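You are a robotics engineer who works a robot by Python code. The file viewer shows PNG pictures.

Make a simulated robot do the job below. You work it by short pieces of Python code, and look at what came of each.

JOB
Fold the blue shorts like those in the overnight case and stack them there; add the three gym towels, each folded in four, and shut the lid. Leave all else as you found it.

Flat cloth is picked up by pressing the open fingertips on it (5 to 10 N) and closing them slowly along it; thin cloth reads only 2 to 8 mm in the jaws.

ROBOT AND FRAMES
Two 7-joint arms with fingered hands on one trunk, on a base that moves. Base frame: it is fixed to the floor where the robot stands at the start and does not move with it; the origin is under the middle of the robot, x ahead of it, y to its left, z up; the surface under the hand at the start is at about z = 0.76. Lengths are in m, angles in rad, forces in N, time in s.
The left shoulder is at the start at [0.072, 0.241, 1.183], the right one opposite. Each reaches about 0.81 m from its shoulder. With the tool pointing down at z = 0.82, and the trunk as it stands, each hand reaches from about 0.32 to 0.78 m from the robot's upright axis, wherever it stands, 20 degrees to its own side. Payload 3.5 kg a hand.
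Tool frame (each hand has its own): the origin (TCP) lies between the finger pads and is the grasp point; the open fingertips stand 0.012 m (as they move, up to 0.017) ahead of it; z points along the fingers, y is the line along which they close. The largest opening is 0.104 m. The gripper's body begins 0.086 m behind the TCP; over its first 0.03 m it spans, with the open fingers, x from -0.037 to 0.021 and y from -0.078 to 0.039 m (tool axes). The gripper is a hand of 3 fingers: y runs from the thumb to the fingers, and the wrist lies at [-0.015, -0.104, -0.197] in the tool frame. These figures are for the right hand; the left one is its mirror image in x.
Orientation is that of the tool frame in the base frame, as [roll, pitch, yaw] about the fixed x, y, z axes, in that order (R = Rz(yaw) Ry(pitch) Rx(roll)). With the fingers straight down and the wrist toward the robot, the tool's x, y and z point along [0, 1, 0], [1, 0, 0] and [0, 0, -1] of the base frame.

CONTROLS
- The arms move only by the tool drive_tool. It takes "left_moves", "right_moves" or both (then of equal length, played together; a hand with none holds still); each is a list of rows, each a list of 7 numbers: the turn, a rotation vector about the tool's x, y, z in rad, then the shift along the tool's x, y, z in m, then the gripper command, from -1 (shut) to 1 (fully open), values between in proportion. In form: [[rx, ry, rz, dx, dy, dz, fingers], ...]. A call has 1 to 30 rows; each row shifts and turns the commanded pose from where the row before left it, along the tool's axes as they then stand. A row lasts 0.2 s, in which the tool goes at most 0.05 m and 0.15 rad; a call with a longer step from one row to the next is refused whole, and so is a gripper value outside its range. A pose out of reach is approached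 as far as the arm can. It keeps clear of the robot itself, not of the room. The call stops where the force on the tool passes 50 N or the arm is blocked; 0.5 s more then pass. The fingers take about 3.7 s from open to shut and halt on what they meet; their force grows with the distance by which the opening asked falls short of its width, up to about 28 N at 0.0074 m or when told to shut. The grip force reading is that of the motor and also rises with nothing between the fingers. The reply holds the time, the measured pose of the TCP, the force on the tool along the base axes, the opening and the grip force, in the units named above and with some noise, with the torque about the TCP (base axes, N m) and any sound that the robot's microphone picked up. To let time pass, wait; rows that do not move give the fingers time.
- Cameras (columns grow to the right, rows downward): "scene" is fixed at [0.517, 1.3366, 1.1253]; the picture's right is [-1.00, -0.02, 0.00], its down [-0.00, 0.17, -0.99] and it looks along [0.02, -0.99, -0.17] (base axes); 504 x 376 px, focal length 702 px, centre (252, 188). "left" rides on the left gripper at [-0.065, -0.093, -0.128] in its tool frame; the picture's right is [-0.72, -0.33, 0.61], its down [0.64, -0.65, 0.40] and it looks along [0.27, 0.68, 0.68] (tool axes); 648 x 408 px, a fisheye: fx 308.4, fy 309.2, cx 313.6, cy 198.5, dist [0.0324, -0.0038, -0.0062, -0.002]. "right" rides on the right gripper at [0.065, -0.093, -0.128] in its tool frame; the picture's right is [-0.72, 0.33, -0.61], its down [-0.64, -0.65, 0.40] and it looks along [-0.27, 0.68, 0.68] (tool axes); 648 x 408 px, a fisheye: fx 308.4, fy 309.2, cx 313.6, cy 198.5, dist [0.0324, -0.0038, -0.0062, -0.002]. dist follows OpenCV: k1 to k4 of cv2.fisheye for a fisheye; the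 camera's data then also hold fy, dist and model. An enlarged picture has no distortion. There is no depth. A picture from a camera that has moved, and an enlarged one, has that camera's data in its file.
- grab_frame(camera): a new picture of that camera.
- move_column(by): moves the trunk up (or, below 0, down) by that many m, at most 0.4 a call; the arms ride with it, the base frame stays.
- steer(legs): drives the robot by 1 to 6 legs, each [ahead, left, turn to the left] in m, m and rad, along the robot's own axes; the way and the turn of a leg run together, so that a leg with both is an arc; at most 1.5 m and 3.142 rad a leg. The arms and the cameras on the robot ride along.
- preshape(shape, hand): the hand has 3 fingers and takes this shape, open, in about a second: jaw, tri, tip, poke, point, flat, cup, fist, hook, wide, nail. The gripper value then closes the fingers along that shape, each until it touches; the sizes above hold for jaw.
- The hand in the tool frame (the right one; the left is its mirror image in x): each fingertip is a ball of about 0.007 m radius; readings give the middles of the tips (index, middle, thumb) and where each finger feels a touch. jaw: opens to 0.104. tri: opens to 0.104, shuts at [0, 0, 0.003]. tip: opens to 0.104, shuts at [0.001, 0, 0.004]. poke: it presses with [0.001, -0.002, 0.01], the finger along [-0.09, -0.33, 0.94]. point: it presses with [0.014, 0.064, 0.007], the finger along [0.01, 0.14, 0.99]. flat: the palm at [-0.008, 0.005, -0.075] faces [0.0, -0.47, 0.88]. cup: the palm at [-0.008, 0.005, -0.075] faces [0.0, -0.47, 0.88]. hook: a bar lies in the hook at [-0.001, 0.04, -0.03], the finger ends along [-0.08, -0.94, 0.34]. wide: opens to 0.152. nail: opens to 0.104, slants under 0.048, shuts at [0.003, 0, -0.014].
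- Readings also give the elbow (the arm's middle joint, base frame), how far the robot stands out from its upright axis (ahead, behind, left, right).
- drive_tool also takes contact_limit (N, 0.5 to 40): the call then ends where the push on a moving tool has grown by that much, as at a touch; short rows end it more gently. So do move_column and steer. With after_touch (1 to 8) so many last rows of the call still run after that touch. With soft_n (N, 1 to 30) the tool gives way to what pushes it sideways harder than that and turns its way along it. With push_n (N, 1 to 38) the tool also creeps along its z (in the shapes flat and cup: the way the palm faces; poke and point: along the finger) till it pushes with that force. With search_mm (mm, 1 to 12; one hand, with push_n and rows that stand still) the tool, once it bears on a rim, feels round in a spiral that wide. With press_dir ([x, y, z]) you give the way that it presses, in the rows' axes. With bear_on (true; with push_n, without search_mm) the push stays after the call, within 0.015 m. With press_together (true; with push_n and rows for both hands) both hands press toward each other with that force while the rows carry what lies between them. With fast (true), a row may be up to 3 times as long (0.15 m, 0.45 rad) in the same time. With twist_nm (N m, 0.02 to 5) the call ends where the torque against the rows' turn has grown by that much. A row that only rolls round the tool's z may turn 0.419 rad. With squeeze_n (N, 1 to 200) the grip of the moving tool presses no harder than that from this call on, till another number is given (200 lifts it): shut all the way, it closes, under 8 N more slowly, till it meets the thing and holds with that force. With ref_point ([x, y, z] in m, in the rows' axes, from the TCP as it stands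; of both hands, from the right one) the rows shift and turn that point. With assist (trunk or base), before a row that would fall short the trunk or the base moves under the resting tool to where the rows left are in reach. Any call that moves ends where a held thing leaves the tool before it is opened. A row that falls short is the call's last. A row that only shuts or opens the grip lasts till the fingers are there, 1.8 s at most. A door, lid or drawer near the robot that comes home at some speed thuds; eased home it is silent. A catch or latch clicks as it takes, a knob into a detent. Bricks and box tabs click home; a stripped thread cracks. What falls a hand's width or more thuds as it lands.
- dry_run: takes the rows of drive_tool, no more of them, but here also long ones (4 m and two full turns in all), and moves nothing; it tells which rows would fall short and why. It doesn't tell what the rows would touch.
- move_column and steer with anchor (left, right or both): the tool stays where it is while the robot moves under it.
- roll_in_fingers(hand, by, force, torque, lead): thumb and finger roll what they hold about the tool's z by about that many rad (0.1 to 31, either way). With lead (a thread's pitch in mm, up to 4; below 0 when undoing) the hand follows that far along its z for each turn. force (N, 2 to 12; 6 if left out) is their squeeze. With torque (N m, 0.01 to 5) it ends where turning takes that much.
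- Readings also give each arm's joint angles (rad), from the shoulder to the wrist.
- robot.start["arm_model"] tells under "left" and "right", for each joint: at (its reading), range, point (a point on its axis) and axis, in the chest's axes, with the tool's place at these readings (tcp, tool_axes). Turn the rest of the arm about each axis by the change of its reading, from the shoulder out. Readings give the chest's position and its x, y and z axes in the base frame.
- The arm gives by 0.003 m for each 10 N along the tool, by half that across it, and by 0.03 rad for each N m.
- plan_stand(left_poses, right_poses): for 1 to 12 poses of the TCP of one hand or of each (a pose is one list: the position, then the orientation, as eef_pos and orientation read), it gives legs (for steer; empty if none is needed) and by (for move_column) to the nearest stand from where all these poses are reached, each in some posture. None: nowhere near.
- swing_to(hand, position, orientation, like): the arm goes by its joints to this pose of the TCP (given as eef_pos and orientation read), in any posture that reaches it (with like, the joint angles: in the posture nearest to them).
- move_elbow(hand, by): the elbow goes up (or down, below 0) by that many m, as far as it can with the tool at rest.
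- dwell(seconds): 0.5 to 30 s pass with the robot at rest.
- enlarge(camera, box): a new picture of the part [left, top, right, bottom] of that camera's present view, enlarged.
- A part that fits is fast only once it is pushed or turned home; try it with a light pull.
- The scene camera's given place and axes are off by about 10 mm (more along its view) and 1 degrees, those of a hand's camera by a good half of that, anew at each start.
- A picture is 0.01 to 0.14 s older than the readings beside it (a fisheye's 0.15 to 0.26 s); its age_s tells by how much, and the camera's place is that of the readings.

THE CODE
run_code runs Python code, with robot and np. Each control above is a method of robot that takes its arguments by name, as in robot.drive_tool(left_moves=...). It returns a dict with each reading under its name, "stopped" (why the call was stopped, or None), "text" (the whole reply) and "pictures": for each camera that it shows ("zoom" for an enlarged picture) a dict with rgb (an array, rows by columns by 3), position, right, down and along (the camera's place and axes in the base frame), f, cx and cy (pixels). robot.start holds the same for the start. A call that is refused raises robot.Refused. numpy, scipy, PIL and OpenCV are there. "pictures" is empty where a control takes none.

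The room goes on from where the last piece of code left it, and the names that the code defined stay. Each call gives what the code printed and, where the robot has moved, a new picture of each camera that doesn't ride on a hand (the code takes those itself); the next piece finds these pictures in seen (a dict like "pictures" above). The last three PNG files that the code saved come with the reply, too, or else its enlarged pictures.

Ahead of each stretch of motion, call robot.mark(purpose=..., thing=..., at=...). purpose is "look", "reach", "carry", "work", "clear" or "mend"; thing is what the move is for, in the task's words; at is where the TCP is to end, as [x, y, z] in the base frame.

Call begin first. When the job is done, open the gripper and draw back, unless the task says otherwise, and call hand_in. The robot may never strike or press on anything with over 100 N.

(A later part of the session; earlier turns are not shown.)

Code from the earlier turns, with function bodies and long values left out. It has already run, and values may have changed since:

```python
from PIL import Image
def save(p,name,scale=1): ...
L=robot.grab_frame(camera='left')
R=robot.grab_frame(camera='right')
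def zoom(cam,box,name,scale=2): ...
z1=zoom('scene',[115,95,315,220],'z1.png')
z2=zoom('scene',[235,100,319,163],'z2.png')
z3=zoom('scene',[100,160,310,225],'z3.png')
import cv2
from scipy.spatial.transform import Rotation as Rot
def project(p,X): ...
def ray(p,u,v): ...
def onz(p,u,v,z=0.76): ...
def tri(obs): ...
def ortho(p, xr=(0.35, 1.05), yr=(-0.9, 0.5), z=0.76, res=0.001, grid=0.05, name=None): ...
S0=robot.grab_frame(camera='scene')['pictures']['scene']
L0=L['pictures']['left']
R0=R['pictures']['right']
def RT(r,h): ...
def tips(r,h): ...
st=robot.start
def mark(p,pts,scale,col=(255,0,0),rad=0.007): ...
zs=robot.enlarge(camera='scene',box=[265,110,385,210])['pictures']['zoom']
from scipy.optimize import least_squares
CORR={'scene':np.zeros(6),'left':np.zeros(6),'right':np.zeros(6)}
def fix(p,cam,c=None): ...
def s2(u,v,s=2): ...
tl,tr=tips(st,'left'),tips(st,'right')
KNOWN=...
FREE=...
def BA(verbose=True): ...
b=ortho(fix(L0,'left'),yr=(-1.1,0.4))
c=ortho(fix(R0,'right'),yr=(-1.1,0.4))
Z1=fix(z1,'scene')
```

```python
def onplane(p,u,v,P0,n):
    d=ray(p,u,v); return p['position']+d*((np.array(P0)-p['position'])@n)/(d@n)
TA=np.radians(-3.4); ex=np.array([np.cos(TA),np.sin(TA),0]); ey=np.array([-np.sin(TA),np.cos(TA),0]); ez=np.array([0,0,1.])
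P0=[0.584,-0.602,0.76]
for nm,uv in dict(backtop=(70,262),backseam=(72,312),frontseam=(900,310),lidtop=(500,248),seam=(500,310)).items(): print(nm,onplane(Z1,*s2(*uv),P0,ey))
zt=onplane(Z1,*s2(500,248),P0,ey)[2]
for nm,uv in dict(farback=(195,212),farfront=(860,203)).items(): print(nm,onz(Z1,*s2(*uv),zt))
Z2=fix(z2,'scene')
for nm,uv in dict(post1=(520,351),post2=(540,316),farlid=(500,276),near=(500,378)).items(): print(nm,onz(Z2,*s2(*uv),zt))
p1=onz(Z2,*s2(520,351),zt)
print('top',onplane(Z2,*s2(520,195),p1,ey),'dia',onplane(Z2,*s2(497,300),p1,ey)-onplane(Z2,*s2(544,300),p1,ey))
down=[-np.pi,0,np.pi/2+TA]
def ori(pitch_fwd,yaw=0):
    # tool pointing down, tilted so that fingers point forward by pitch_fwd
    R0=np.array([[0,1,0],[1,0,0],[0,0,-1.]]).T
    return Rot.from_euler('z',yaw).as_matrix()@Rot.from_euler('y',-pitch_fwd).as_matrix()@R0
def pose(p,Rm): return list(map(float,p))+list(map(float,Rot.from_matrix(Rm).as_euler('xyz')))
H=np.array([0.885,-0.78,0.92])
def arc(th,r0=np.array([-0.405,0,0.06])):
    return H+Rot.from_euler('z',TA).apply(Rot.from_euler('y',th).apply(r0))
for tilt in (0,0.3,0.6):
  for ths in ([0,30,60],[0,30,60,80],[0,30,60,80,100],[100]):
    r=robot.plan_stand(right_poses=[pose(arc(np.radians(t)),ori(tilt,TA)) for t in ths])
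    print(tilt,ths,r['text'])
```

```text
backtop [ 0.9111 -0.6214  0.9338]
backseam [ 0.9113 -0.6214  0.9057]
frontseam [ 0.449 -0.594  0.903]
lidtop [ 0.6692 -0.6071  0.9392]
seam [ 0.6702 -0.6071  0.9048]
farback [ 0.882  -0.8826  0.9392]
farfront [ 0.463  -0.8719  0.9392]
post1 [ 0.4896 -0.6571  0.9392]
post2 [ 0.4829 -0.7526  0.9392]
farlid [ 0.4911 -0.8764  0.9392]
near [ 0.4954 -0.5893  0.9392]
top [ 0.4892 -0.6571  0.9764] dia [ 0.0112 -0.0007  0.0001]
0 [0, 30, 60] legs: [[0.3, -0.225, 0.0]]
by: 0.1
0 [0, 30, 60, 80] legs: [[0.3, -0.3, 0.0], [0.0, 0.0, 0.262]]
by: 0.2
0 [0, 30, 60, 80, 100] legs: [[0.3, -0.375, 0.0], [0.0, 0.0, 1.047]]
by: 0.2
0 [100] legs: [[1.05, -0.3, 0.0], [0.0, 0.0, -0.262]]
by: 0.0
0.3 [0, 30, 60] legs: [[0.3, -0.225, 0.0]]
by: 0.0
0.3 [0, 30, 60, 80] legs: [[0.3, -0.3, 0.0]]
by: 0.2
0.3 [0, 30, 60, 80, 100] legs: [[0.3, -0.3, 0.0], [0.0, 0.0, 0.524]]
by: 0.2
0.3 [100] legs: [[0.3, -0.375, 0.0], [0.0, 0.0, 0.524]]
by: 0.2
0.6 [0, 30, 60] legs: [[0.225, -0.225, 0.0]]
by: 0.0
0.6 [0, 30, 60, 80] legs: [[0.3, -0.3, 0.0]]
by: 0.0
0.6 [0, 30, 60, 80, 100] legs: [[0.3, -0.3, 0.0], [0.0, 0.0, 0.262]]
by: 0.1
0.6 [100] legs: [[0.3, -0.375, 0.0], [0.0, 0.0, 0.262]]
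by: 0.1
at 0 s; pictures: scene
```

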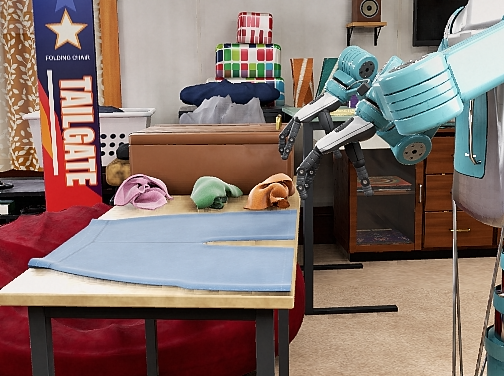

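```python
from scipy.spatial.transform import Slerp
STATE=dict(robot.start); GRIP={'left':1.0,'right':1.0}; LOG=[]
def upd(r,show=True):
    for k,v in r.items():
        if k not in('pictures',): STATE[k]=v
    if show: brief(r)
    return r
def brief(r):
    s='t=%.1f stopped=%s'%(STATE['t'],r.get('stopped'))
    for h in('left','right'):
        s+='\n %s p=%s o=%s F=%s w=%.4f g=%.1f q=%s'%(h[0],STATE[h+'_eef_pos'],STATE[h+'_orientation'],STATE[h+'_ft_force'],STATE[h+'_gripper_width'],STATE[h+'_grasp_force'],np.round(STATE[h+'_joint angles'],2).tolist())
    known=('t:','left_','right_','trunk travel','robot x','stands out','chest')
    ex_=[l for l in r['text'].split('\n') if not l.startswith(known) or 'touch' in l]
    if ex_: s+='\n '+' | '.join(ex_)
    print(s)
def cur(h):
    Rm,p=RT(STATE,h); return p,Rm
def to_rows(p0,R0,seq):
    rows=[]
    for p,Rm,g in seq:
        rows.append([*map(float,Rot.from_matrix(R0.T@Rm).as_rotvec()),*map(float,R0.T@(np.array(p)-p0)),float(np.clip(g,-1,1))]); p0,R0=np.array(p),Rm
    return rows
def lerp(a,b,t):
    return (a[0]+(b[0]-a[0])*t, a[1]@Rot.from_rotvec(Rot.from_matrix(a[1].T@b[1]).as_rotvec()*t).as_matrix(), a[2]+(b[2]-a[2])*t)
def dens(paths,step=0.045,rstep=0.14):
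    # paths: {hand:[(p,R,g),...]} equal numbers of waypoints; None keeps the last value
    W={}
    for h,ws in paths.items():
        p,Rm=cur(h); W[h]=[(p,Rm,GRIP[h])]
        for w in ws:
            l=W[h][-1]; w=tuple(w)+(None,)*(3-len(w))
            W[h].append((l[0] if w[0] is None else np.array(w[0],float), l[1] if w[1] is None else w[1], l[2] if w[2] is None else w[2]))
    n=len(next(iter(W.values())))-1; out={h:[] for h in W}
    steps=step if isinstance(step,(list,tuple)) else [step]*n
    for i in range(n):
        k=max(max(np.linalg.norm(W[h][i+1][0]-W[h][i][0])/steps[i],Rot.from_matrix(W[h][i][1].T@W[h][i+1][1]).magnitude()/rstep) for h in W)
        k=max(1,int(np.ceil(k-1e-6)))
        for h in W: out[h]+=[lerp(W[h][i],W[h][i+1],(j+1)/k) for j in range(k)]
    return out
def mkrows(left=None,right=None,step=0.045,rstep=0.14):
    seq=dens({h:w for h,w in(('left',left),('right',right)) if w is not None},step,rstep)
    return {h+'_moves':to_rows(*cur(h),s) for h,s in seq.items()}
def dry(left=None,right=None,step=0.045,rstep=0.14):
    rows=mkrows(left,right,step,rstep)
    if len(next(iter(rows.values())))>30: rows=mkrows(left,right,0.12,0.35)
    t=robot.dry_run(**rows)['text']; print(len(next(iter(rows.values()))),'rows:',t); return t
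def go(left=None,right=None,step=0.045,rstep=0.14,show=True,**kw):
    rows=mkrows(left,right,step,rstep); n=len(next(iter(rows.values())))
    nc=int(np.ceil(n/30)); m=int(np.ceil(n/nc))
    for i in range(0,n,m):
        part={k:v[i:i+m] for k,v in rows.items()}
        r=robot.drive_tool(**part,**kw); upd(r,False); LOG.append(r['text'])
        for k,v in part.items(): GRIP[k[:-6]]=v[-1][6]
        if r['stopped']: break
    if show: brief(r)
    return r
VIEWS={}
def snap(tag,cams=('left','right','scene')):
    out={}
    for c in cams:
        VIEWS[tag,c]=robot.grab_frame(camera=c)['pictures'][c]
    VIEWS[tag,'state']=dict(STATE)
def V(tag,c): return fix(VIEWS[tag,c],c)
VIEWS[0,'left']=L0;VIEWS[0,'right']=R0;VIEWS[0,'scene']=S0
def gval(w): return 2*w/0.104-1
# own arm model
AM=robot.start['arm_model']
def chest():
    return np.array(STATE['chest position']),np.array(STATE['chest axes']).T
def fk(h,q):
    m=AM[h]; Rm=np.eye(3); t=np.zeros(3); pts=[];axs=[]
    for i in range(7):
        a=np.array(m['axis'][i]); a=a/np.linalg.norm(a); P=np.array(m['point'][i])
        pts.append(Rm@P+t); axs.append(Rm@a)
        Ri=Rot.from_rotvec(a*(q[i]-m['at'][i])).as_matrix()
        t=t+Rm@(P-Ri@P); Rm=Rm@Ri
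    return Rm@np.array(m['tcp'])+t, Rm@np.array(m['tool_axes']).T, np.array(pts), np.array(axs)
cp,cR=chest()
for h in('left','right'):
    p,Rm,pts,_=fk(h,STATE[h+'_joint angles']); print(cp+cR@p,cur(h)[0],cp+cR@pts[3], np.linalg.norm(pts[3]-pts[1]),np.linalg.norm(pts[5]-pts[3]),np.linalg.norm(pts[6]-pts[5]))
Rt=ori(0.6,0.5);pt=np.array([0.55,-0.3,1.0])
print(robot.dry_run(right_moves=to_rows(*cur('right'),[(pt,Rt,1)]))['text']); print(pt+np.array(STATE['right_fingertips'])@Rt.T)
```

```text
[0.399  0.0922 0.8914] [0.3987 0.0921 0.8917] [0.3162 0.3857 1.0784] 0.302931892696256 0.27982859076249106 0.05501363467359706
[ 0.424  -0.2101  0.9211] [ 0.4242 -0.2105  0.9217] [ 0.1755 -0.3764  0.9328] 0.3029965994475288 0.2798654327421989 0.055013089351535226
every row is in reach
right fingertips at the last pose, as now bent (base frame): [[0.591, -0.271, 1.03], [0.6, -0.285, 1.03], [0.508, -0.323, 0.965]]
[[ 0.5899 -0.2711  1.0295]
 [ 0.6    -0.2849  1.03  ]
 [ 0.508  -0.3227  0.9655]]
at 0 s; pictures: scene
```

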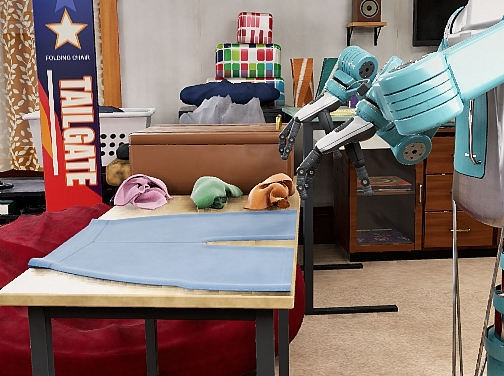

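```python
robot.mark(purpose='reach',thing='lid handle of the overnight case',at=[0.487,-0.73,0.971])
r=upd(robot.move_column(by=0.2)); print(r['text'])
snap(1)
save(VIEWS[1,'left'],'l.png',2);save(VIEWS[1,'right'],'r.png',2)
```

```text
t=3.0 stopped=None
 l p=[0.3987, 0.0923, 1.0909] o=[-3.138, 0.0, 1.569] F=[-0.5, 0.0, -0.1] w=0.1036 g=0.0 q=[0.74, 0.48, -1.03, 2.22, 0.31, -1.82, 1.15]
 r p=[0.4244, -0.2109, 1.1208] o=[3.14, 0.0, 1.569] F=[1.4, -0.5, 0.2] w=0.1036 g=0.0 q=[0.39, 0.44, -0.33, 2.27, 0.31, -1.83, 0.54]
t: 3.0
left_eef_pos: [0.3987, 0.0923, 1.0909]
left_orientation: [-3.138, 0.0, 1.569]
left_ft_force: [-0.5, 0.0, -0.1]
left_torque: [-0.01, -0.09, -0.01]
left_gripper_width: 0.1036
left_grasp_force: 0.0
left_shape: jaw
left_fingertips: [[-0.0063, 0.0576, 0.0037], [0.0111, 0.0592, 0.0041], [0.0001, -0.0594, 0.0028]]
left_joint angles: [0.742, 0.476, -1.035, 2.215, 0.309, -1.819, 1.154]
left_elbow: [0.224, 0.357, 1.183]
right_eef_pos: [0.4244, -0.2109, 1.1208]
right_orientation: [3.14, 0.0, 1.569]
right_ft_force: [1.4, -0.5, 0.2]
right_torque: [0.06, 0.2, 0.05]
right_gripper_width: 0.1036
right_grasp_force: 0.0
right_shape: jaw
right_fingertips: [[0.0062, 0.057, 0.0032], [-0.0107, 0.0591, 0.0041], [0.0002, -0.0589, 0.0015]]
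right_joint angles: [0.393, 0.436, -0.326, 2.272, 0.309, -1.834, 0.538]
right_elbow: [0.154, -0.359, 1.135]
trunk travel left (down, up): [-0.48, 0.274]
robot x, y, heading: [-0.0049, -0.0012, 0.001]
stands out: [0.5, 0.24, 0.43, 0.43]
chest position: [0.0107, -0.0, 1.3855]
chest axes: [[0.9996, 0.0, -0.0289], [0.0, 1.0, 0.0], [0.0289, 0.0, 0.9996]]
at 3 s; pictures: scene, l.png, r.png
```

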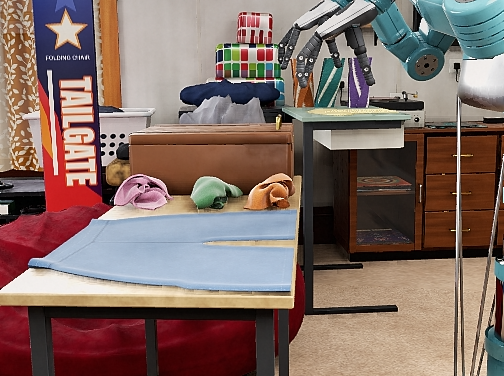

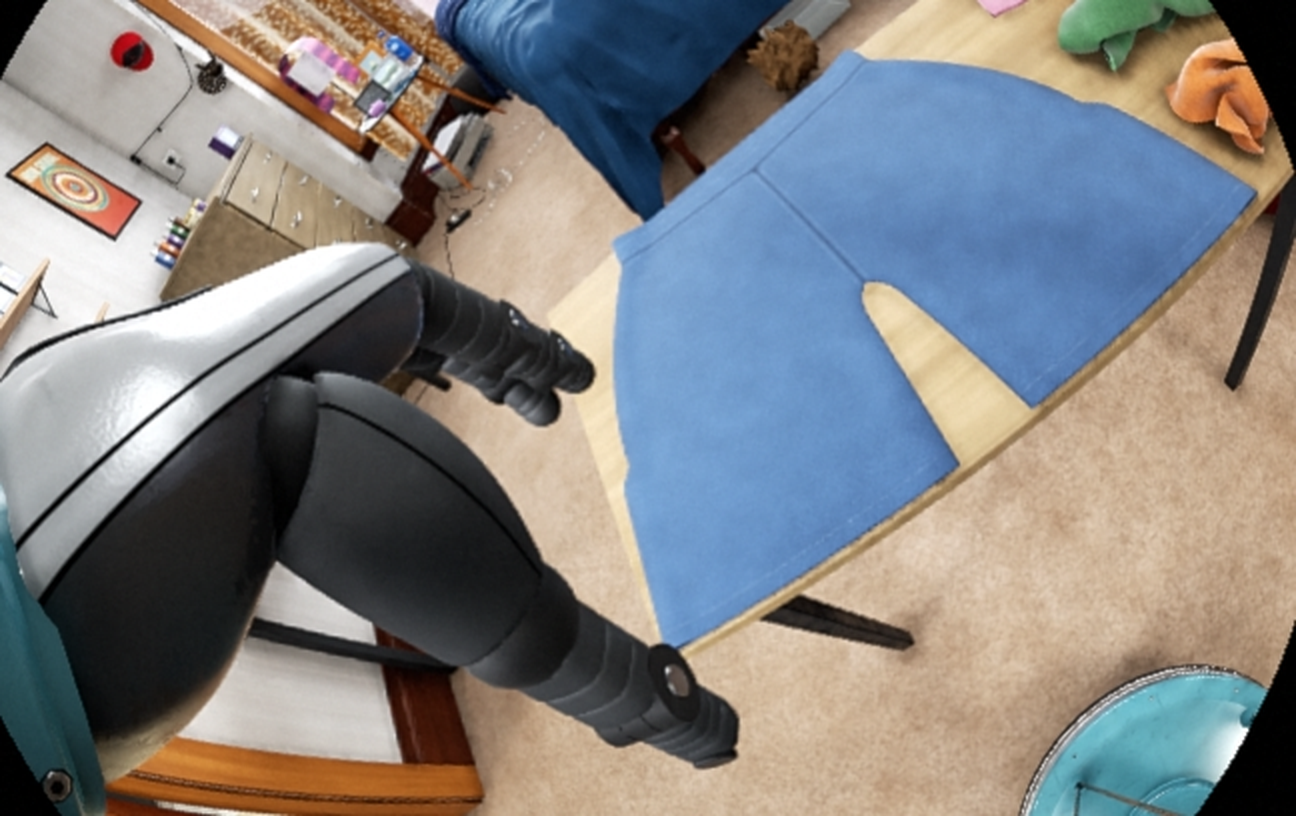

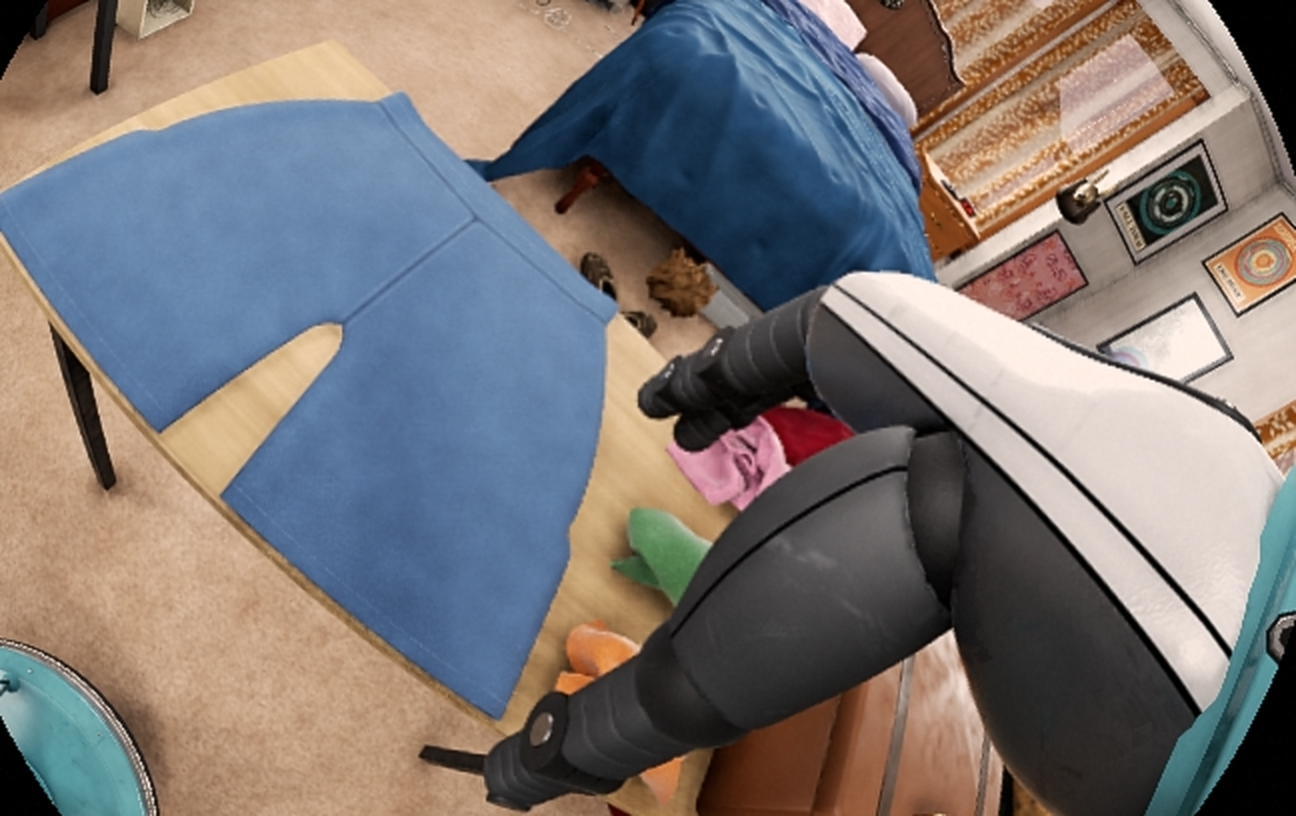

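```python
L1,R1,S1=VIEWS[1,'left'],VIEWS[1,'right'],VIEWS[1,'scene']
FREE[0][0].extend([('left',L1,s2(959,465)),('right',R1,s2(161,432))])
FREE[1][0].extend([('left',L1,s2(1034,408)),('right',R1,s2(222,497))])
FREE[2][0].extend([('left',L1,s2(866,282)),('right',R1,s2(341,324))])
FREE[3][0].extend([('left',L1,s2(755,169)),('right',R1,s2(476,220))])
FREE.append(([('left',L1,s2(1257,191)),('right',R1,s2(501,719)),('scene',z3,s2(944,458))],0.763))
FREE.append(([('left',L1,s2(549,316)),('right',R1,s2(333,40)),('left',L0,s2(434,232))],0.76))
FREE.append(([('left',L1,s2(132,51)),('left',L0,s2(105,34))],None))
FREE.append(([('left',L1,s2(908,645)),('left',L0,s2(884,640)),('right',R0,s2(96,449)),('right',R1,s2(108,487))],None))
FREE.append(([('left',L1,s2(1233,386)),('left',L0,s2(1256,338)),('right',R0,s2(461,760)),('right',R1,s2(421,752))],None))
ts=tips(VIEWS[1,'state'],'right')
BA()
b=ortho(V(1,'left'),yr=(-0.7,0.4));c=ortho(V(1,'right'),yr=(-0.7,0.4))
Image.fromarray(cv2.addWeighted(b,.5,c,.5,0)).save('b.png')
def ik(h,pc,Rc,q0,iters=60,center=0.0):
    m=AM[h]; lo,hi=np.array(m['range']).T; q=np.array(q0,float); mid=(lo+hi)/2; half=(hi-lo)/2
    for it in range(iters):
        p,Rm,pts,axs=fk(h,q); e=np.r_[pc-p,0.3*Rot.from_matrix(Rc@Rm.T).as_rotvec()]
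        J=np.r_[np.cross(axs,p-pts).T,0.3*axs.T]; Jp=J.T@np.linalg.inv(J@J.T+1e-4*np.eye(6))
        u=(q-mid)/half; dq=Jp@e+(np.eye(7)-Jp@J)@(-center*u**5*(it<iters-8))
        dq*=min(1,0.4/max(np.abs(dq).max(),1e-9)); q=np.clip(q+dq,lo,hi)
        if np.linalg.norm(e)<3e-4 and (center==0 or it>12): break
    p,Rm,pts,axs=fk(h,q); err=np.linalg.norm(np.r_[pc-p,0.3*Rot.from_matrix(Rc@Rm.T).as_rotvec()])
    return q,err,np.minimum(q-lo,hi-q).min(),pts
def chest_at(x,y,yaw,col):
    pit=max(0.0,0.1446-0.578*col); Rz=Rot.from_euler('z',yaw).as_matrix()
    return np.array([x,y,1.1858+col])+Rz@np.array([0.0568-0.206*min(col,0.25),0,0]), Rz@Rot.from_euler('y',pit).as_matrix()
def track(h,poses,ch,q0=None,verbose=False):
    q=np.array(q0 if q0 is not None else [0.6,0.5,-0.6,2.0,0.3,-1.5,0.7]); out=[]
    for p,Rm in poses:
        q,err,mg,pts=ik(h,ch[1].T@(np.array(p)-ch[0]),ch[1].T@Rm,q,center=0.3); out.append((err,mg))
        if verbose: print(np.round(p,3),np.round(q,2),round(err,4),round(mg,2),'elbow',np.round(ch[0]+ch[1]@pts[3],2))
    out=np.array(out); return out[:,0].max(),out[:,1].min()
H=np.array([0.905,-0.757,0.905]); r0=np.array([-0.419,0,0.066])
for col in(0.2,0.3):
 for bx,by,yaw in[(0.25,-0.5,0),(0.25,-0.5,0.3),(0.25,-0.5,0.5),(0.25,-0.55,0.7),(0.28,-0.55,0.5),(0.28,-0.45,0.5)]:
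  print(col,bx,by,yaw,[np.round(track('right',[(arc(np.radians(t),r0),ori(t0+(t1-t0)*t/100,TA)) for t in range(0,101,10)],chest_at(bx,by,yaw,col)),3).tolist() for t0,t1 in[(0,0),(0,0.3),(0.3,0.3),(0.3,0)]])
```

```text
{'scene': array([-0.0076, -0.0001,  0.0158, -0.0071,  0.0037, -0.0091]), 'left': array([-0.0106,  0.0065,  0.0045,  0.0049, -0.0025,  0.0066]), 'right': array([ 0.0004, -0.0053,  0.0013,  0.0019, -0.0084,  0.0099])} 
 [[ 0.472  -0.0082  0.7618]
 [ 0.4664 -0.0779  0.763 ]
 [ 0.6569 -0.0544  0.7625]
 [ 0.8842 -0.0685  0.7618]
 [ 0.451  -0.3591  0.7659]
 [ 0.9601  0.2448  0.7614]
 [ 3.6106  1.2317  1.9176]
 [ 0.5268  0.228  -0.053 ]
 [ 0.4684 -0.5706  0.0186]] 
 [-0.6 -0.   1.3 -0.9  0.5 -0.6 -1.5  0.9  0.6  1.  -0.5  1.4  0.  -0.7  0.2  0.4 -1.7  2.1  0.3  0.6 -0.1 -0.  -0.7 -0.9 -0.   0.8 -0.3 -0.   1.  -1.7  1.2
  0.2 -0.4 -0.8 -0.1  0.1 -0.2  0.1  0.4 -0.4 -0.1 -0.6 -0.   0.6  0.2  0.1 -0.4  0.1 -0.3 -0.3 -0.2  0.3  0.7  0.2 -0.2 -0.3  0.4 -0.4 -0.3  0.   0.2 -0.4
 -0.9 -0.4 -0.7 -0.4 -0.   0.7  0.9  0.6 -0.1 -0.4 -0.5 -0.1  0.4  0.6  0.8  0.3 -0.7 -0.3  0.3  0.   0.1 -0.3  0.1  0.4  0.7  0.6 -1.3  0.  -0.1 -0.3  1.3
  0.4 -0.2  0.3  0.2 -0.3  0.3 -0.2  0.1  0.1  0.3  0.4 -0.5 -0.9 -0.7  1.1 -0.3 -0.9  0.1  0.1  0.1  0.8]
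0.2 0.25 -0.5 0 [[0.145, 0.0], [0.166, 0.0], [0.21, 0.0], [0.208, 0.0]]
0.2 0.25 -0.5 0.3 [[0.408, 0.0], [0.417, 0.0], [0.387, 0.0], [0.441, 0.0]]
0.2 0.25 -0.5 0.5 [[0.348, 0.0], [0.36, 0.0], [0.316, 0.0], [0.302, 0.0]]
0.2 0.25 -0.55 0.7 [[0.397, 0.0], [0.412, 0.0], [0.354, 0.0], [0.337, 0.0]]
0.2 0.28 -0.55 0.5 [[0.446, 0.0], [0.458, 0.0], [0.403, 0.0], [0.398, 0.0]]
0.2 0.28 -0.45 0.5 [[0.278, 0.0], [0.247, 0.0], [0.247, 0.0], [0.228, 0.0]]
0.3 0.25 -0.5 0 [[0.102, 0.0], [0.04, 0.0], [0.049, 0.0], [0.097, 0.0]]
0.3 0.25 -0.5 0.3 [[0.139, 0.0], [0.152, 0.0], [0.169, 0.0], [0.151, 0.0]]
0.3 0.25 -0.5 0.5 [[0.215, 0.0], [0.241, 0.0], [0.257, 0.0], [0.262, 0.0]]
0.3 0.25 -0.55 0.7 [[0.317, 0.0], [0.354, 0.0], [0.414, 0.0], [0.373, 0.0]]
0.3 0.28 -0.55 0.5 [[0.413, 0.0], [0.442, 0.0], [0.352, 0.0], [0.457, 0.0]]
0.3 0.28 -0.45 0.5 [[0.192, 0.0], [0.224, 0.0], [0.204, 0.0], [0.228, 0.0]]
at 3 s; pictures: b.png
```

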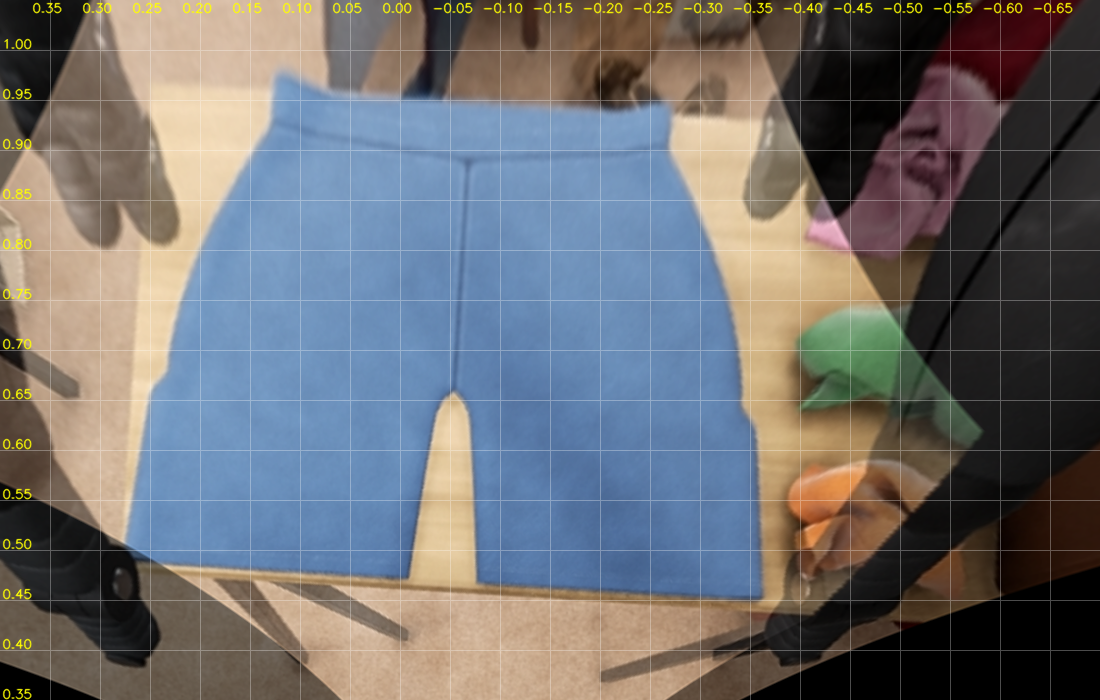

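```python
_A={h:dict(ax=np.array([np.array(a)/np.linalg.norm(a) for a in AM[h]['axis']]),P=np.array(AM[h]['point']),at=np.array(AM[h]['at']),tcp=np.array(AM[h]['tcp']),T=np.array(AM[h]['tool_axes']).T,lo=np.array(AM[h]['range'])[:,0],hi=np.array(AM[h]['range'])[:,1]) for h in AM}
for h in _A:
    _A[h]['K']=[np.array([[0,-a[2],a[1]],[a[2],0,-a[0]],[-a[1],a[0],0]]) for a in _A[h]['ax']]; _A[h]['K2']=[k@k for k in _A[h]['K']]
I3=np.eye(3)
def fk(h,q):
    m=_A[h]; Rm=I3; t=np.zeros(3); pts=np.empty((7,3));axs=np.empty((7,3)); d=np.asarray(q)-m['at']; s=np.sin(d);c=1-np.cos(d)
    for i in range(7):
        P=m['P'][i]; pts[i]=Rm@P+t; axs[i]=Rm@m['ax'][i]
        Rm=Rm@(I3+s[i]*m['K'][i]+c[i]*m['K2'][i]); t=pts[i]-Rm@P
    return Rm@m['tcp']+t, Rm@m['T'], pts, axs
def rv(M): return cv2.Rodrigues(np.ascontiguousarray(M))[0].ravel()
def ik(h,pc,Rc,q0,iters=50,center=0.3):
    m=_A[h]; lo,hi=m['lo'],m['hi']; q=np.clip(np.array(q0,float),lo,hi); mid=(lo+hi)/2; half=(hi-lo)/2
    for it in range(iters):
        p,Rm,pts,axs=fk(h,q); e=np.r_[pc-p,0.3*rv(Rc@Rm.T)]
        if np.linalg.norm(e)<3e-4 and it>8: break
        J=np.r_[np.cross(axs,p-pts).T,0.3*axs.T]; u=(q-mid)/half; u[3]=0; free=np.ones(7)
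        for _ in range(3):
            Jf=J*free; Jp=Jf.T@np.linalg.inv(Jf@Jf.T+2e-4*np.eye(6))
            dq=Jp@e+free*((np.eye(7)-Jp@Jf)@(-center*free*u**5*(it<8)))
            b=((q<=lo+1e-6)&(dq<0))|((q>=hi-1e-6)&(dq>0))
            if not b.any(): break
            free[b]=0
        dq*=min(1,0.3/max(np.abs(dq).max(),1e-9)); q=np.clip(q+dq,lo,hi)
    p,Rm,pts,axs=fk(h,q); err=np.linalg.norm(np.r_[pc-p,0.3*rv(Rc@Rm.T)])
    return q,err,np.minimum(q-lo,hi-q).min(),pts
SS=fix(S1,'scene')
for uv in[(459,120),(460,200),(455,340),(458,90),(487,320)]: print(uv,onplane(SS,*uv,[0,0,0],np.array([0,1,0.])))
for uv in[(452,200),(452,150)]: print(uv,onplane(fix(S0,'scene'),*uv,[0,0,0],np.array([0,1,0.])))
for col in(0.2,0.3):
 for bx,by,yaw in[(0.17,-0.5,0),(0.17,-0.5,0.5),(0.22,-0.38,0),(0.22,-0.38,0.3),(0.22,-0.38,0.6),(0.26,-0.34,0.3),(0.26,-0.34,0.6)]:
  o=[]
  for t0,t1,tm in[(0,0,100),(0.3,0,100),(0.3,0,85),(0.3,0.1,75)]:
    o.append(np.round(track('right',[(arc(np.radians(t),r0),ori(t0+(t1-t0)*t/tm,TA)) for t in np.linspace(0,tm,9)],chest_at(bx,by,yaw,col)),3).tolist())
  print(col,bx,by,yaw,o)
```

```text
(459, 120) [0.1566 0.     1.0121]
(460, 200) [0.1491 0.     0.8567]
(455, 340) [0.1489 0.     0.5693]
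(458, 90) [0.1605 0.     1.0688]
(487, 320) [0.0866 0.     0.6111]
(452, 200) [0.1646 0.     0.8569]
(452, 150) [0.1679 0.     0.9548]
0.2 0.17 -0.5 0 [[0.157, 0.01], [0.156, 0.0], [0.055, 0.0], [0.024, 0.0]]
0.2 0.17 -0.5 0.5 [[0.074, 0.0], [0.099, 0.0], [0.095, 0.0], [0.096, 0.0]]
0.2 0.22 -0.38 0 [[0.128, 0.0], [0.128, 0.0], [0.038, 0.0], [0.023, 0.0]]
0.2 0.22 -0.38 0.3 [[0.126, 0.0], [0.054, 0.0], [0.042, 0.0], [0.045, 0.0]]
0.2 0.22 -0.38 0.6 [[0.026, 0.0], [0.054, 0.0], [0.068, 0.0], [0.077, 0.0]]
0.2 0.26 -0.34 0.3 [[0.033, 0.0], [0.056, 0.0], [0.025, 0.0], [0.028, 0.0]]
0.2 0.26 -0.34 0.6 [[0.002, 0.0], [0.058, 0.0], [0.078, 0.0], [0.088, 0.0]]
0.3 0.17 -0.5 0 [[0.152, 0.104], [0.16, 0.153], [0.052, 0.173], [0.0, 0.151]]
0.3 0.17 -0.5 0.5 [[0.056, 0.0], [0.056, 0.0], [0.04, 0.0], [0.036, 0.0]]
0.3 0.22 -0.38 0 [[0.119, 0.173], [0.149, 0.0], [0.05, 0.0], [0.0, 0.115]]
0.3 0.22 -0.38 0.3 [[0.067, 0.0], [0.061, 0.002], [0.003, 0.0], [0.0, 0.0]]
0.3 0.22 -0.38 0.6 [[0.017, 0.0], [0.017, 0.0], [0.002, 0.0], [0.006, 0.0]]
0.3 0.26 -0.34 0.3 [[0.043, 0.0], [0.042, 0.0], [0.0, 0.0], [0.0, 0.018]]
0.3 0.26 -0.34 0.6 [[0.005, 0.0], [0.002, 0.0], [0.004, 0.0], [0.0, 0.0]]
at 3 s; pictures: none, as the robot has not moved
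```

```python
def base(): return np.array(STATE['robot x, y, heading'])
def drive(x,y,yaw=None,**kw):
    b=base(); yaw=b[2] if yaw is None else yaw; d=np.array([x,y])-b[:2]; c,s=np.cos(b[2]),np.sin(b[2]); loc=np.array([c*d[0]+s*d[1],-s*d[0]+c*d[1]]); a=yaw-b[2]
    if abs(a)>1e-4:
        M=np.array([[np.sin(a),-(1-np.cos(a))],[1-np.cos(a),np.sin(a)]])/a; loc=np.linalg.solve(M,loc)
    r=upd(robot.steer(legs=[[float(loc[0]),float(loc[1]),float(a)]],**kw)); print(' base',base(),'chest',STATE['chest position']); return r
robot.mark(purpose='reach',thing='lid handle of the overnight case',at=[0.487,-0.73,0.971])
drive(0.06,-0.40,0.0)
snap(2)
save(VIEWS[2,'left'],'l.png',2);save(VIEWS[2,'right'],'r.png',2)
```

```text
t=5.9 stopped=None
 l p=[0.4634, -0.3057, 1.0917] o=[-3.14, 0.0, 1.573] F=[0.2, -0.6, 0.2] w=0.1036 g=0.1 q=[0.74, 0.48, -1.03, 2.22, 0.31, -1.82, 1.15]
 r p=[0.4899, -0.6085, 1.1215] o=[3.138, 0.0, 1.573] F=[0.1, -0.1, 0.9] w=0.1036 g=0.2 q=[0.39, 0.44, -0.33, 2.27, 0.31, -1.84, 0.54]
 base [ 0.0625 -0.3963  0.003 ] chest [0.0753, -0.3994, 1.3856]
at 6 s; pictures: scene, l.png, r.png
```

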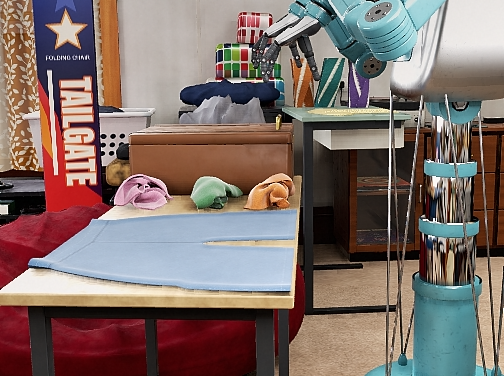

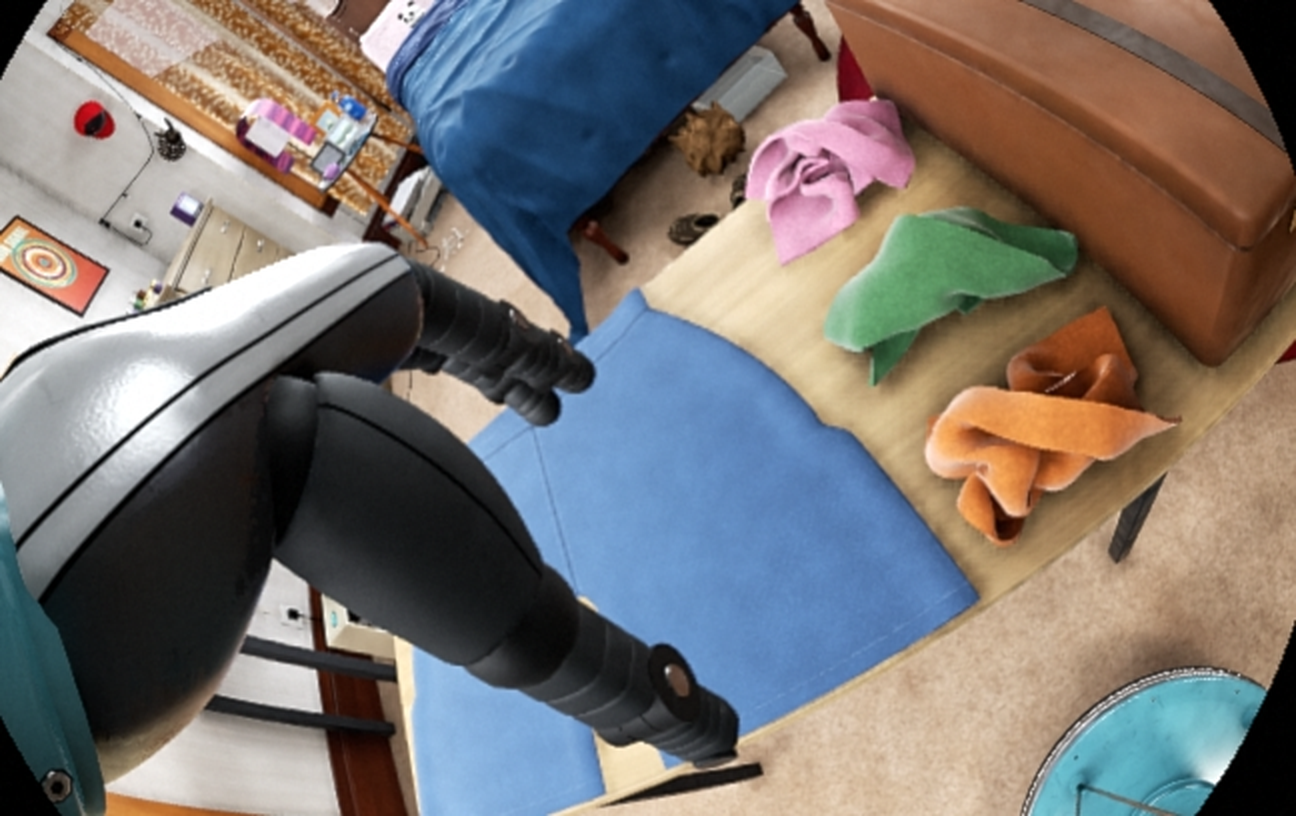

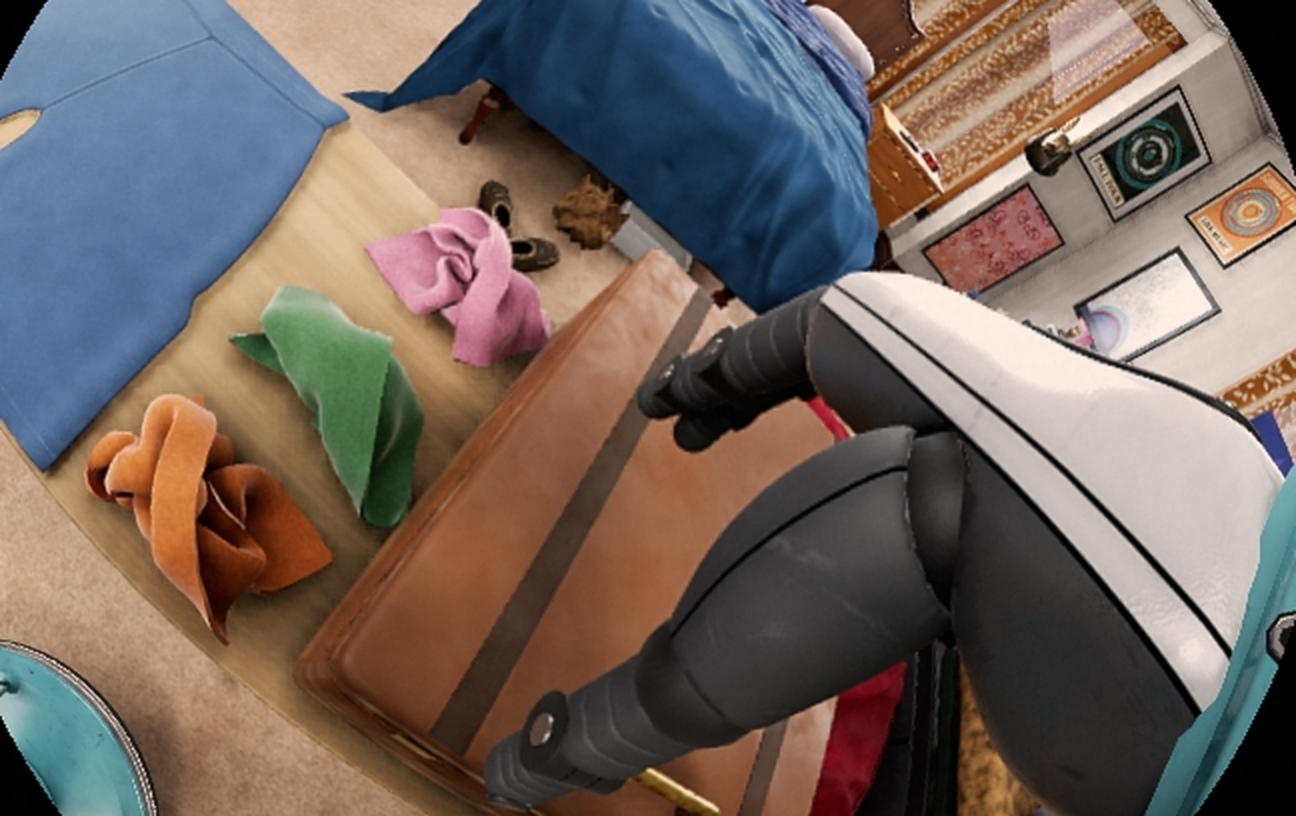

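```python
zr=zoom('right',[140,310,380,407],'a.png')
ortho(V(2,'right'),xr=(0.38,1.0),yr=(-1.0,-0.5),z=0.939,res=0.0007,name='b.png')
zs2=zoom('scene',[250,105,334,168],'c.png')
R2=V(2,'right')
for uv in[(650,778),(705,808)]:
    print([onz(R2,*s2(*uv),z) for z in(0.965,0.971,0.977)])
print(tri([(V(2,'left'),*s2(978,598)),(R2,*s2(45,472))]), tri([(V(2,'left'),*s2(783,264)),(R2,*s2(365,246))]))
```

```text
[array([ 0.483 , -0.7653,  0.965 ]), array([ 0.4815, -0.7605,  0.971 ]), array([ 0.4799, -0.7558,  0.977 ])]
[array([ 0.481 , -0.8123,  0.965 ]), array([ 0.4795, -0.8066,  0.971 ]), array([ 0.478 , -0.8009,  0.977 ])]
(array([ 0.4504, -0.3596,  0.7642]), [0.00028846879082022474, 0.0002884687908202366]) (array([ 0.8068, -0.4084,  0.7663]), [0.00022413849562701006, 0.00022413849562697994])
at 6 s; pictures: a.png, b.png, c.png
```

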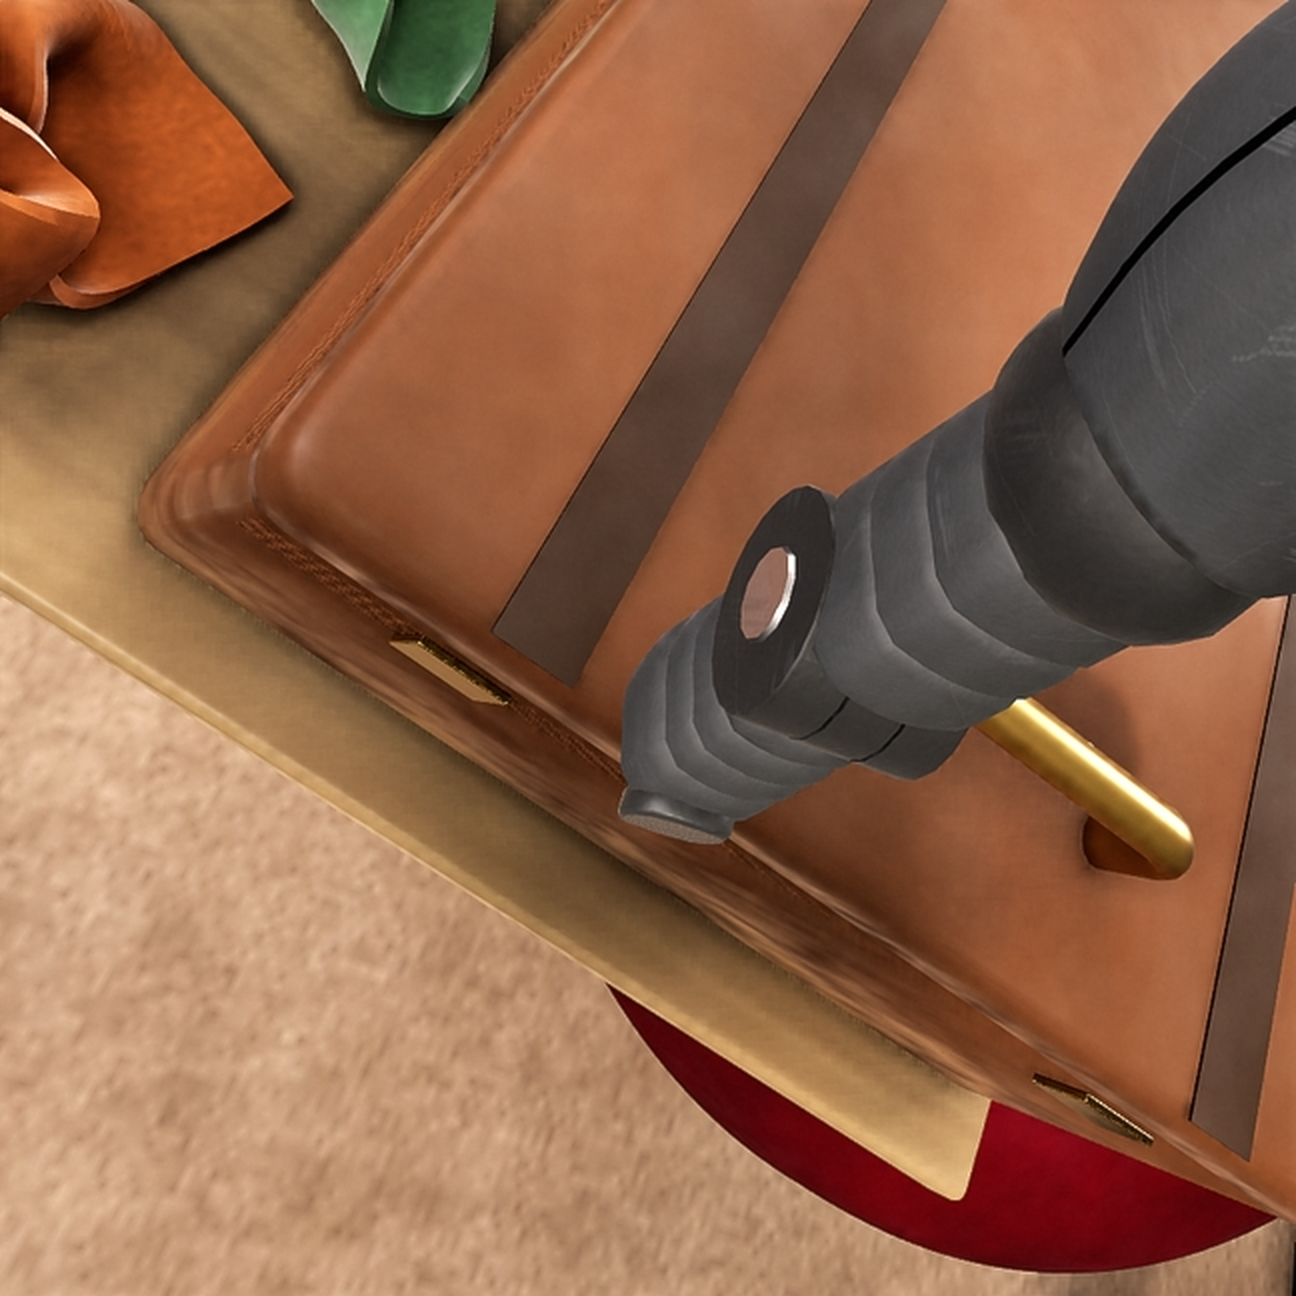

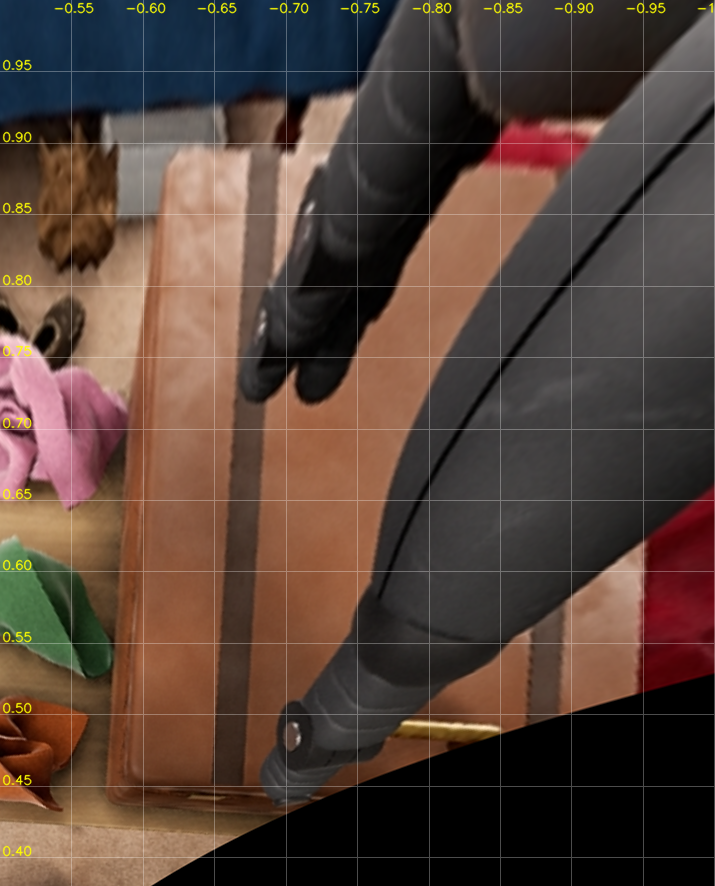

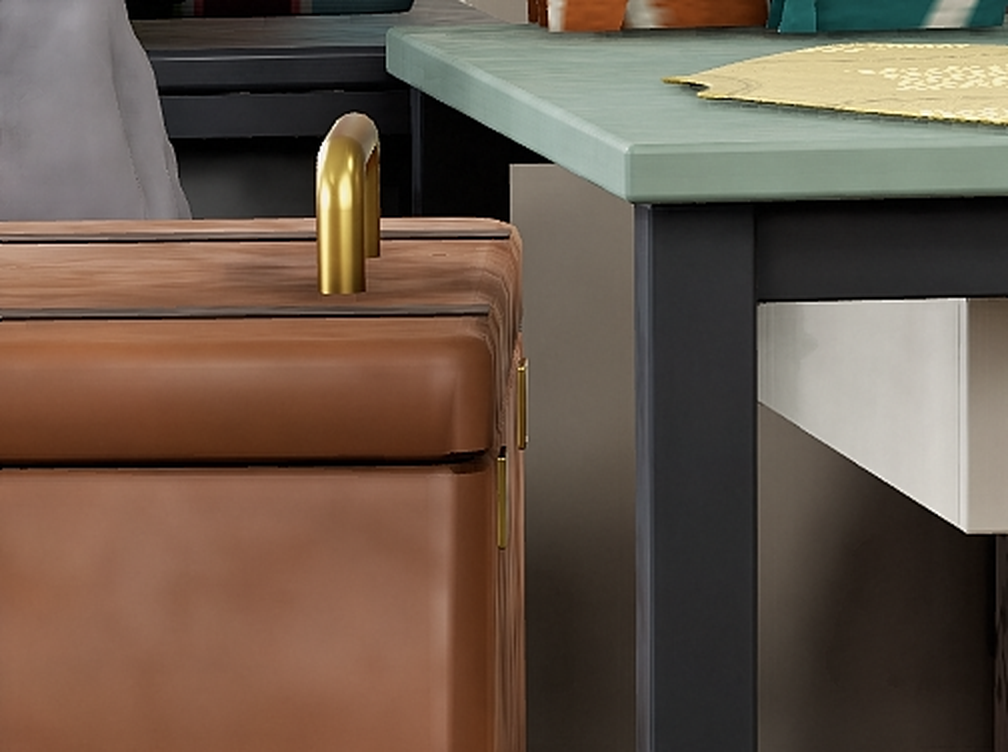

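```python
ZR=fix(zr,'right');ZS=fix(zs2,'scene')
print('far post base',tri([(ZR,*s2(1103,848)),(ZS,*s2(358,256))]))
print('plate1',tri([(ZR,*s2(462,668)),(ZS,*s2(501,455))]),'plate2',tri([(ZR,*s2(1108,1112)),(ZS,*s2(523,365))]))
pb=tri([(ZR,*s2(1103,848)),(ZS,*s2(358,256))])[0]
top=onplane(ZS,*s2(357,114),pb+0.015*ey,ey); print('top',top)
for uv in[(1010,718),(1160,838)]: print(onz(ZR,*s2(*uv),top[2]-0.0055))
print('near post',onz(ZS,*s2(341,292),pb[2]))
H=np.array([0.90,-0.792,0.905]); r0=np.array([-0.42,0,0.064])
print(arc(0,r0))
for col in(0.2,0.3,0.35):
 for bx,by,yaw in[(0.18,-0.46,0.2),(0.18,-0.46,0.5),(0.22,-0.39,0.2),(0.22,-0.39,0.4),(0.22,-0.39,0.6)]:
  o=[]
  for t0,t1,tm in[(0,0,100),(0,0,90),(0,0,80),(0,0.15,70)]:
    o.append(np.round(track('right',[(arc(np.radians(t),r0),ori(t0+(t1-t0)*t/tm,TA)) for t in np.linspace(0,tm,9)],chest_at(bx,by,yaw,col)),3).tolist())
  print(col,bx,by,yaw,o)
```

```text
far post base (array([ 0.4803, -0.8289,  0.9312]), [0.0019274079735138103, 0.0019274079735137443])
plate1 (array([ 0.4499, -0.661 ,  0.898 ]), [0.001592715324258084, 0.0015927153242580661]) plate2 (array([ 0.436 , -0.8802,  0.8974]), [0.0015726699742789562, 0.0015726699742790195])
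top [ 0.4824 -0.814   0.9695]
[ 0.4836 -0.7629  0.964 ]
[ 0.4794 -0.8156  0.964 ]
near post [ 0.4883 -0.7335  0.9312]
[ 0.4807 -0.7671  0.969 ]
0.2 0.18 -0.46 0.2 [[0.096, 0.0], [0.037, 0.0], [0.031, 0.0], [0.034, 0.0]]
0.2 0.18 -0.46 0.5 [[0.048, 0.0], [0.05, 0.0], [0.05, 0.0], [0.052, 0.0]]
0.2 0.22 -0.39 0.2 [[0.071, 0.0], [0.016, 0.0], [0.017, 0.0], [0.017, 0.0]]
0.2 0.22 -0.39 0.4 [[0.041, 0.0], [0.02, 0.0], [0.019, 0.0], [0.022, 0.0]]
0.2 0.22 -0.39 0.6 [[0.027, 0.0], [0.008, 0.0], [0.006, 0.0], [0.01, 0.0]]
0.3 0.18 -0.46 0.2 [[0.114, 0.0], [0.049, 0.0], [0.0, 0.025], [0.0, 0.062]]
0.3 0.18 -0.46 0.5 [[0.05, 0.0], [0.007, 0.0], [0.01, 0.0], [0.012, 0.0]]
0.3 0.22 -0.39 0.2 [[0.079, 0.072], [0.015, 0.0], [0.0, 0.054], [0.0, 0.037]]
0.3 0.22 -0.39 0.4 [[0.048, 0.0], [0.0, 0.0], [0.0, 0.0], [0.0, 0.0]]
0.3 0.22 -0.39 0.6 [[0.018, 0.0], [0.0, 0.027], [0.0, 0.027], [0.0, 0.027]]
0.35 0.18 -0.46 0.2 [[0.107, 0.0], [0.035, 0.202], [0.0, 0.192], [0.0, 0.179]]
0.35 0.18 -0.46 0.5 [[0.06, 0.0], [0.0, 0.0], [0.0, 0.016], [0.0, 0.05]]
0.35 0.22 -0.39 0.2 [[0.078, 0.066], [0.014, 0.0], [0.0, 0.102], [0.0, 0.059]]
0.35 0.22 -0.39 0.4 [[0.048, 0.016], [0.0, 0.012], [0.0, 0.01], [0.0, 0.005]]
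0.35 0.22 -0.39 0.6 [[0.025, 0.0], [0.0, 0.057], [0.0, 0.066], [0.0, 0.059]]
at 6 s; pictures: none, as the robot has not moved
```

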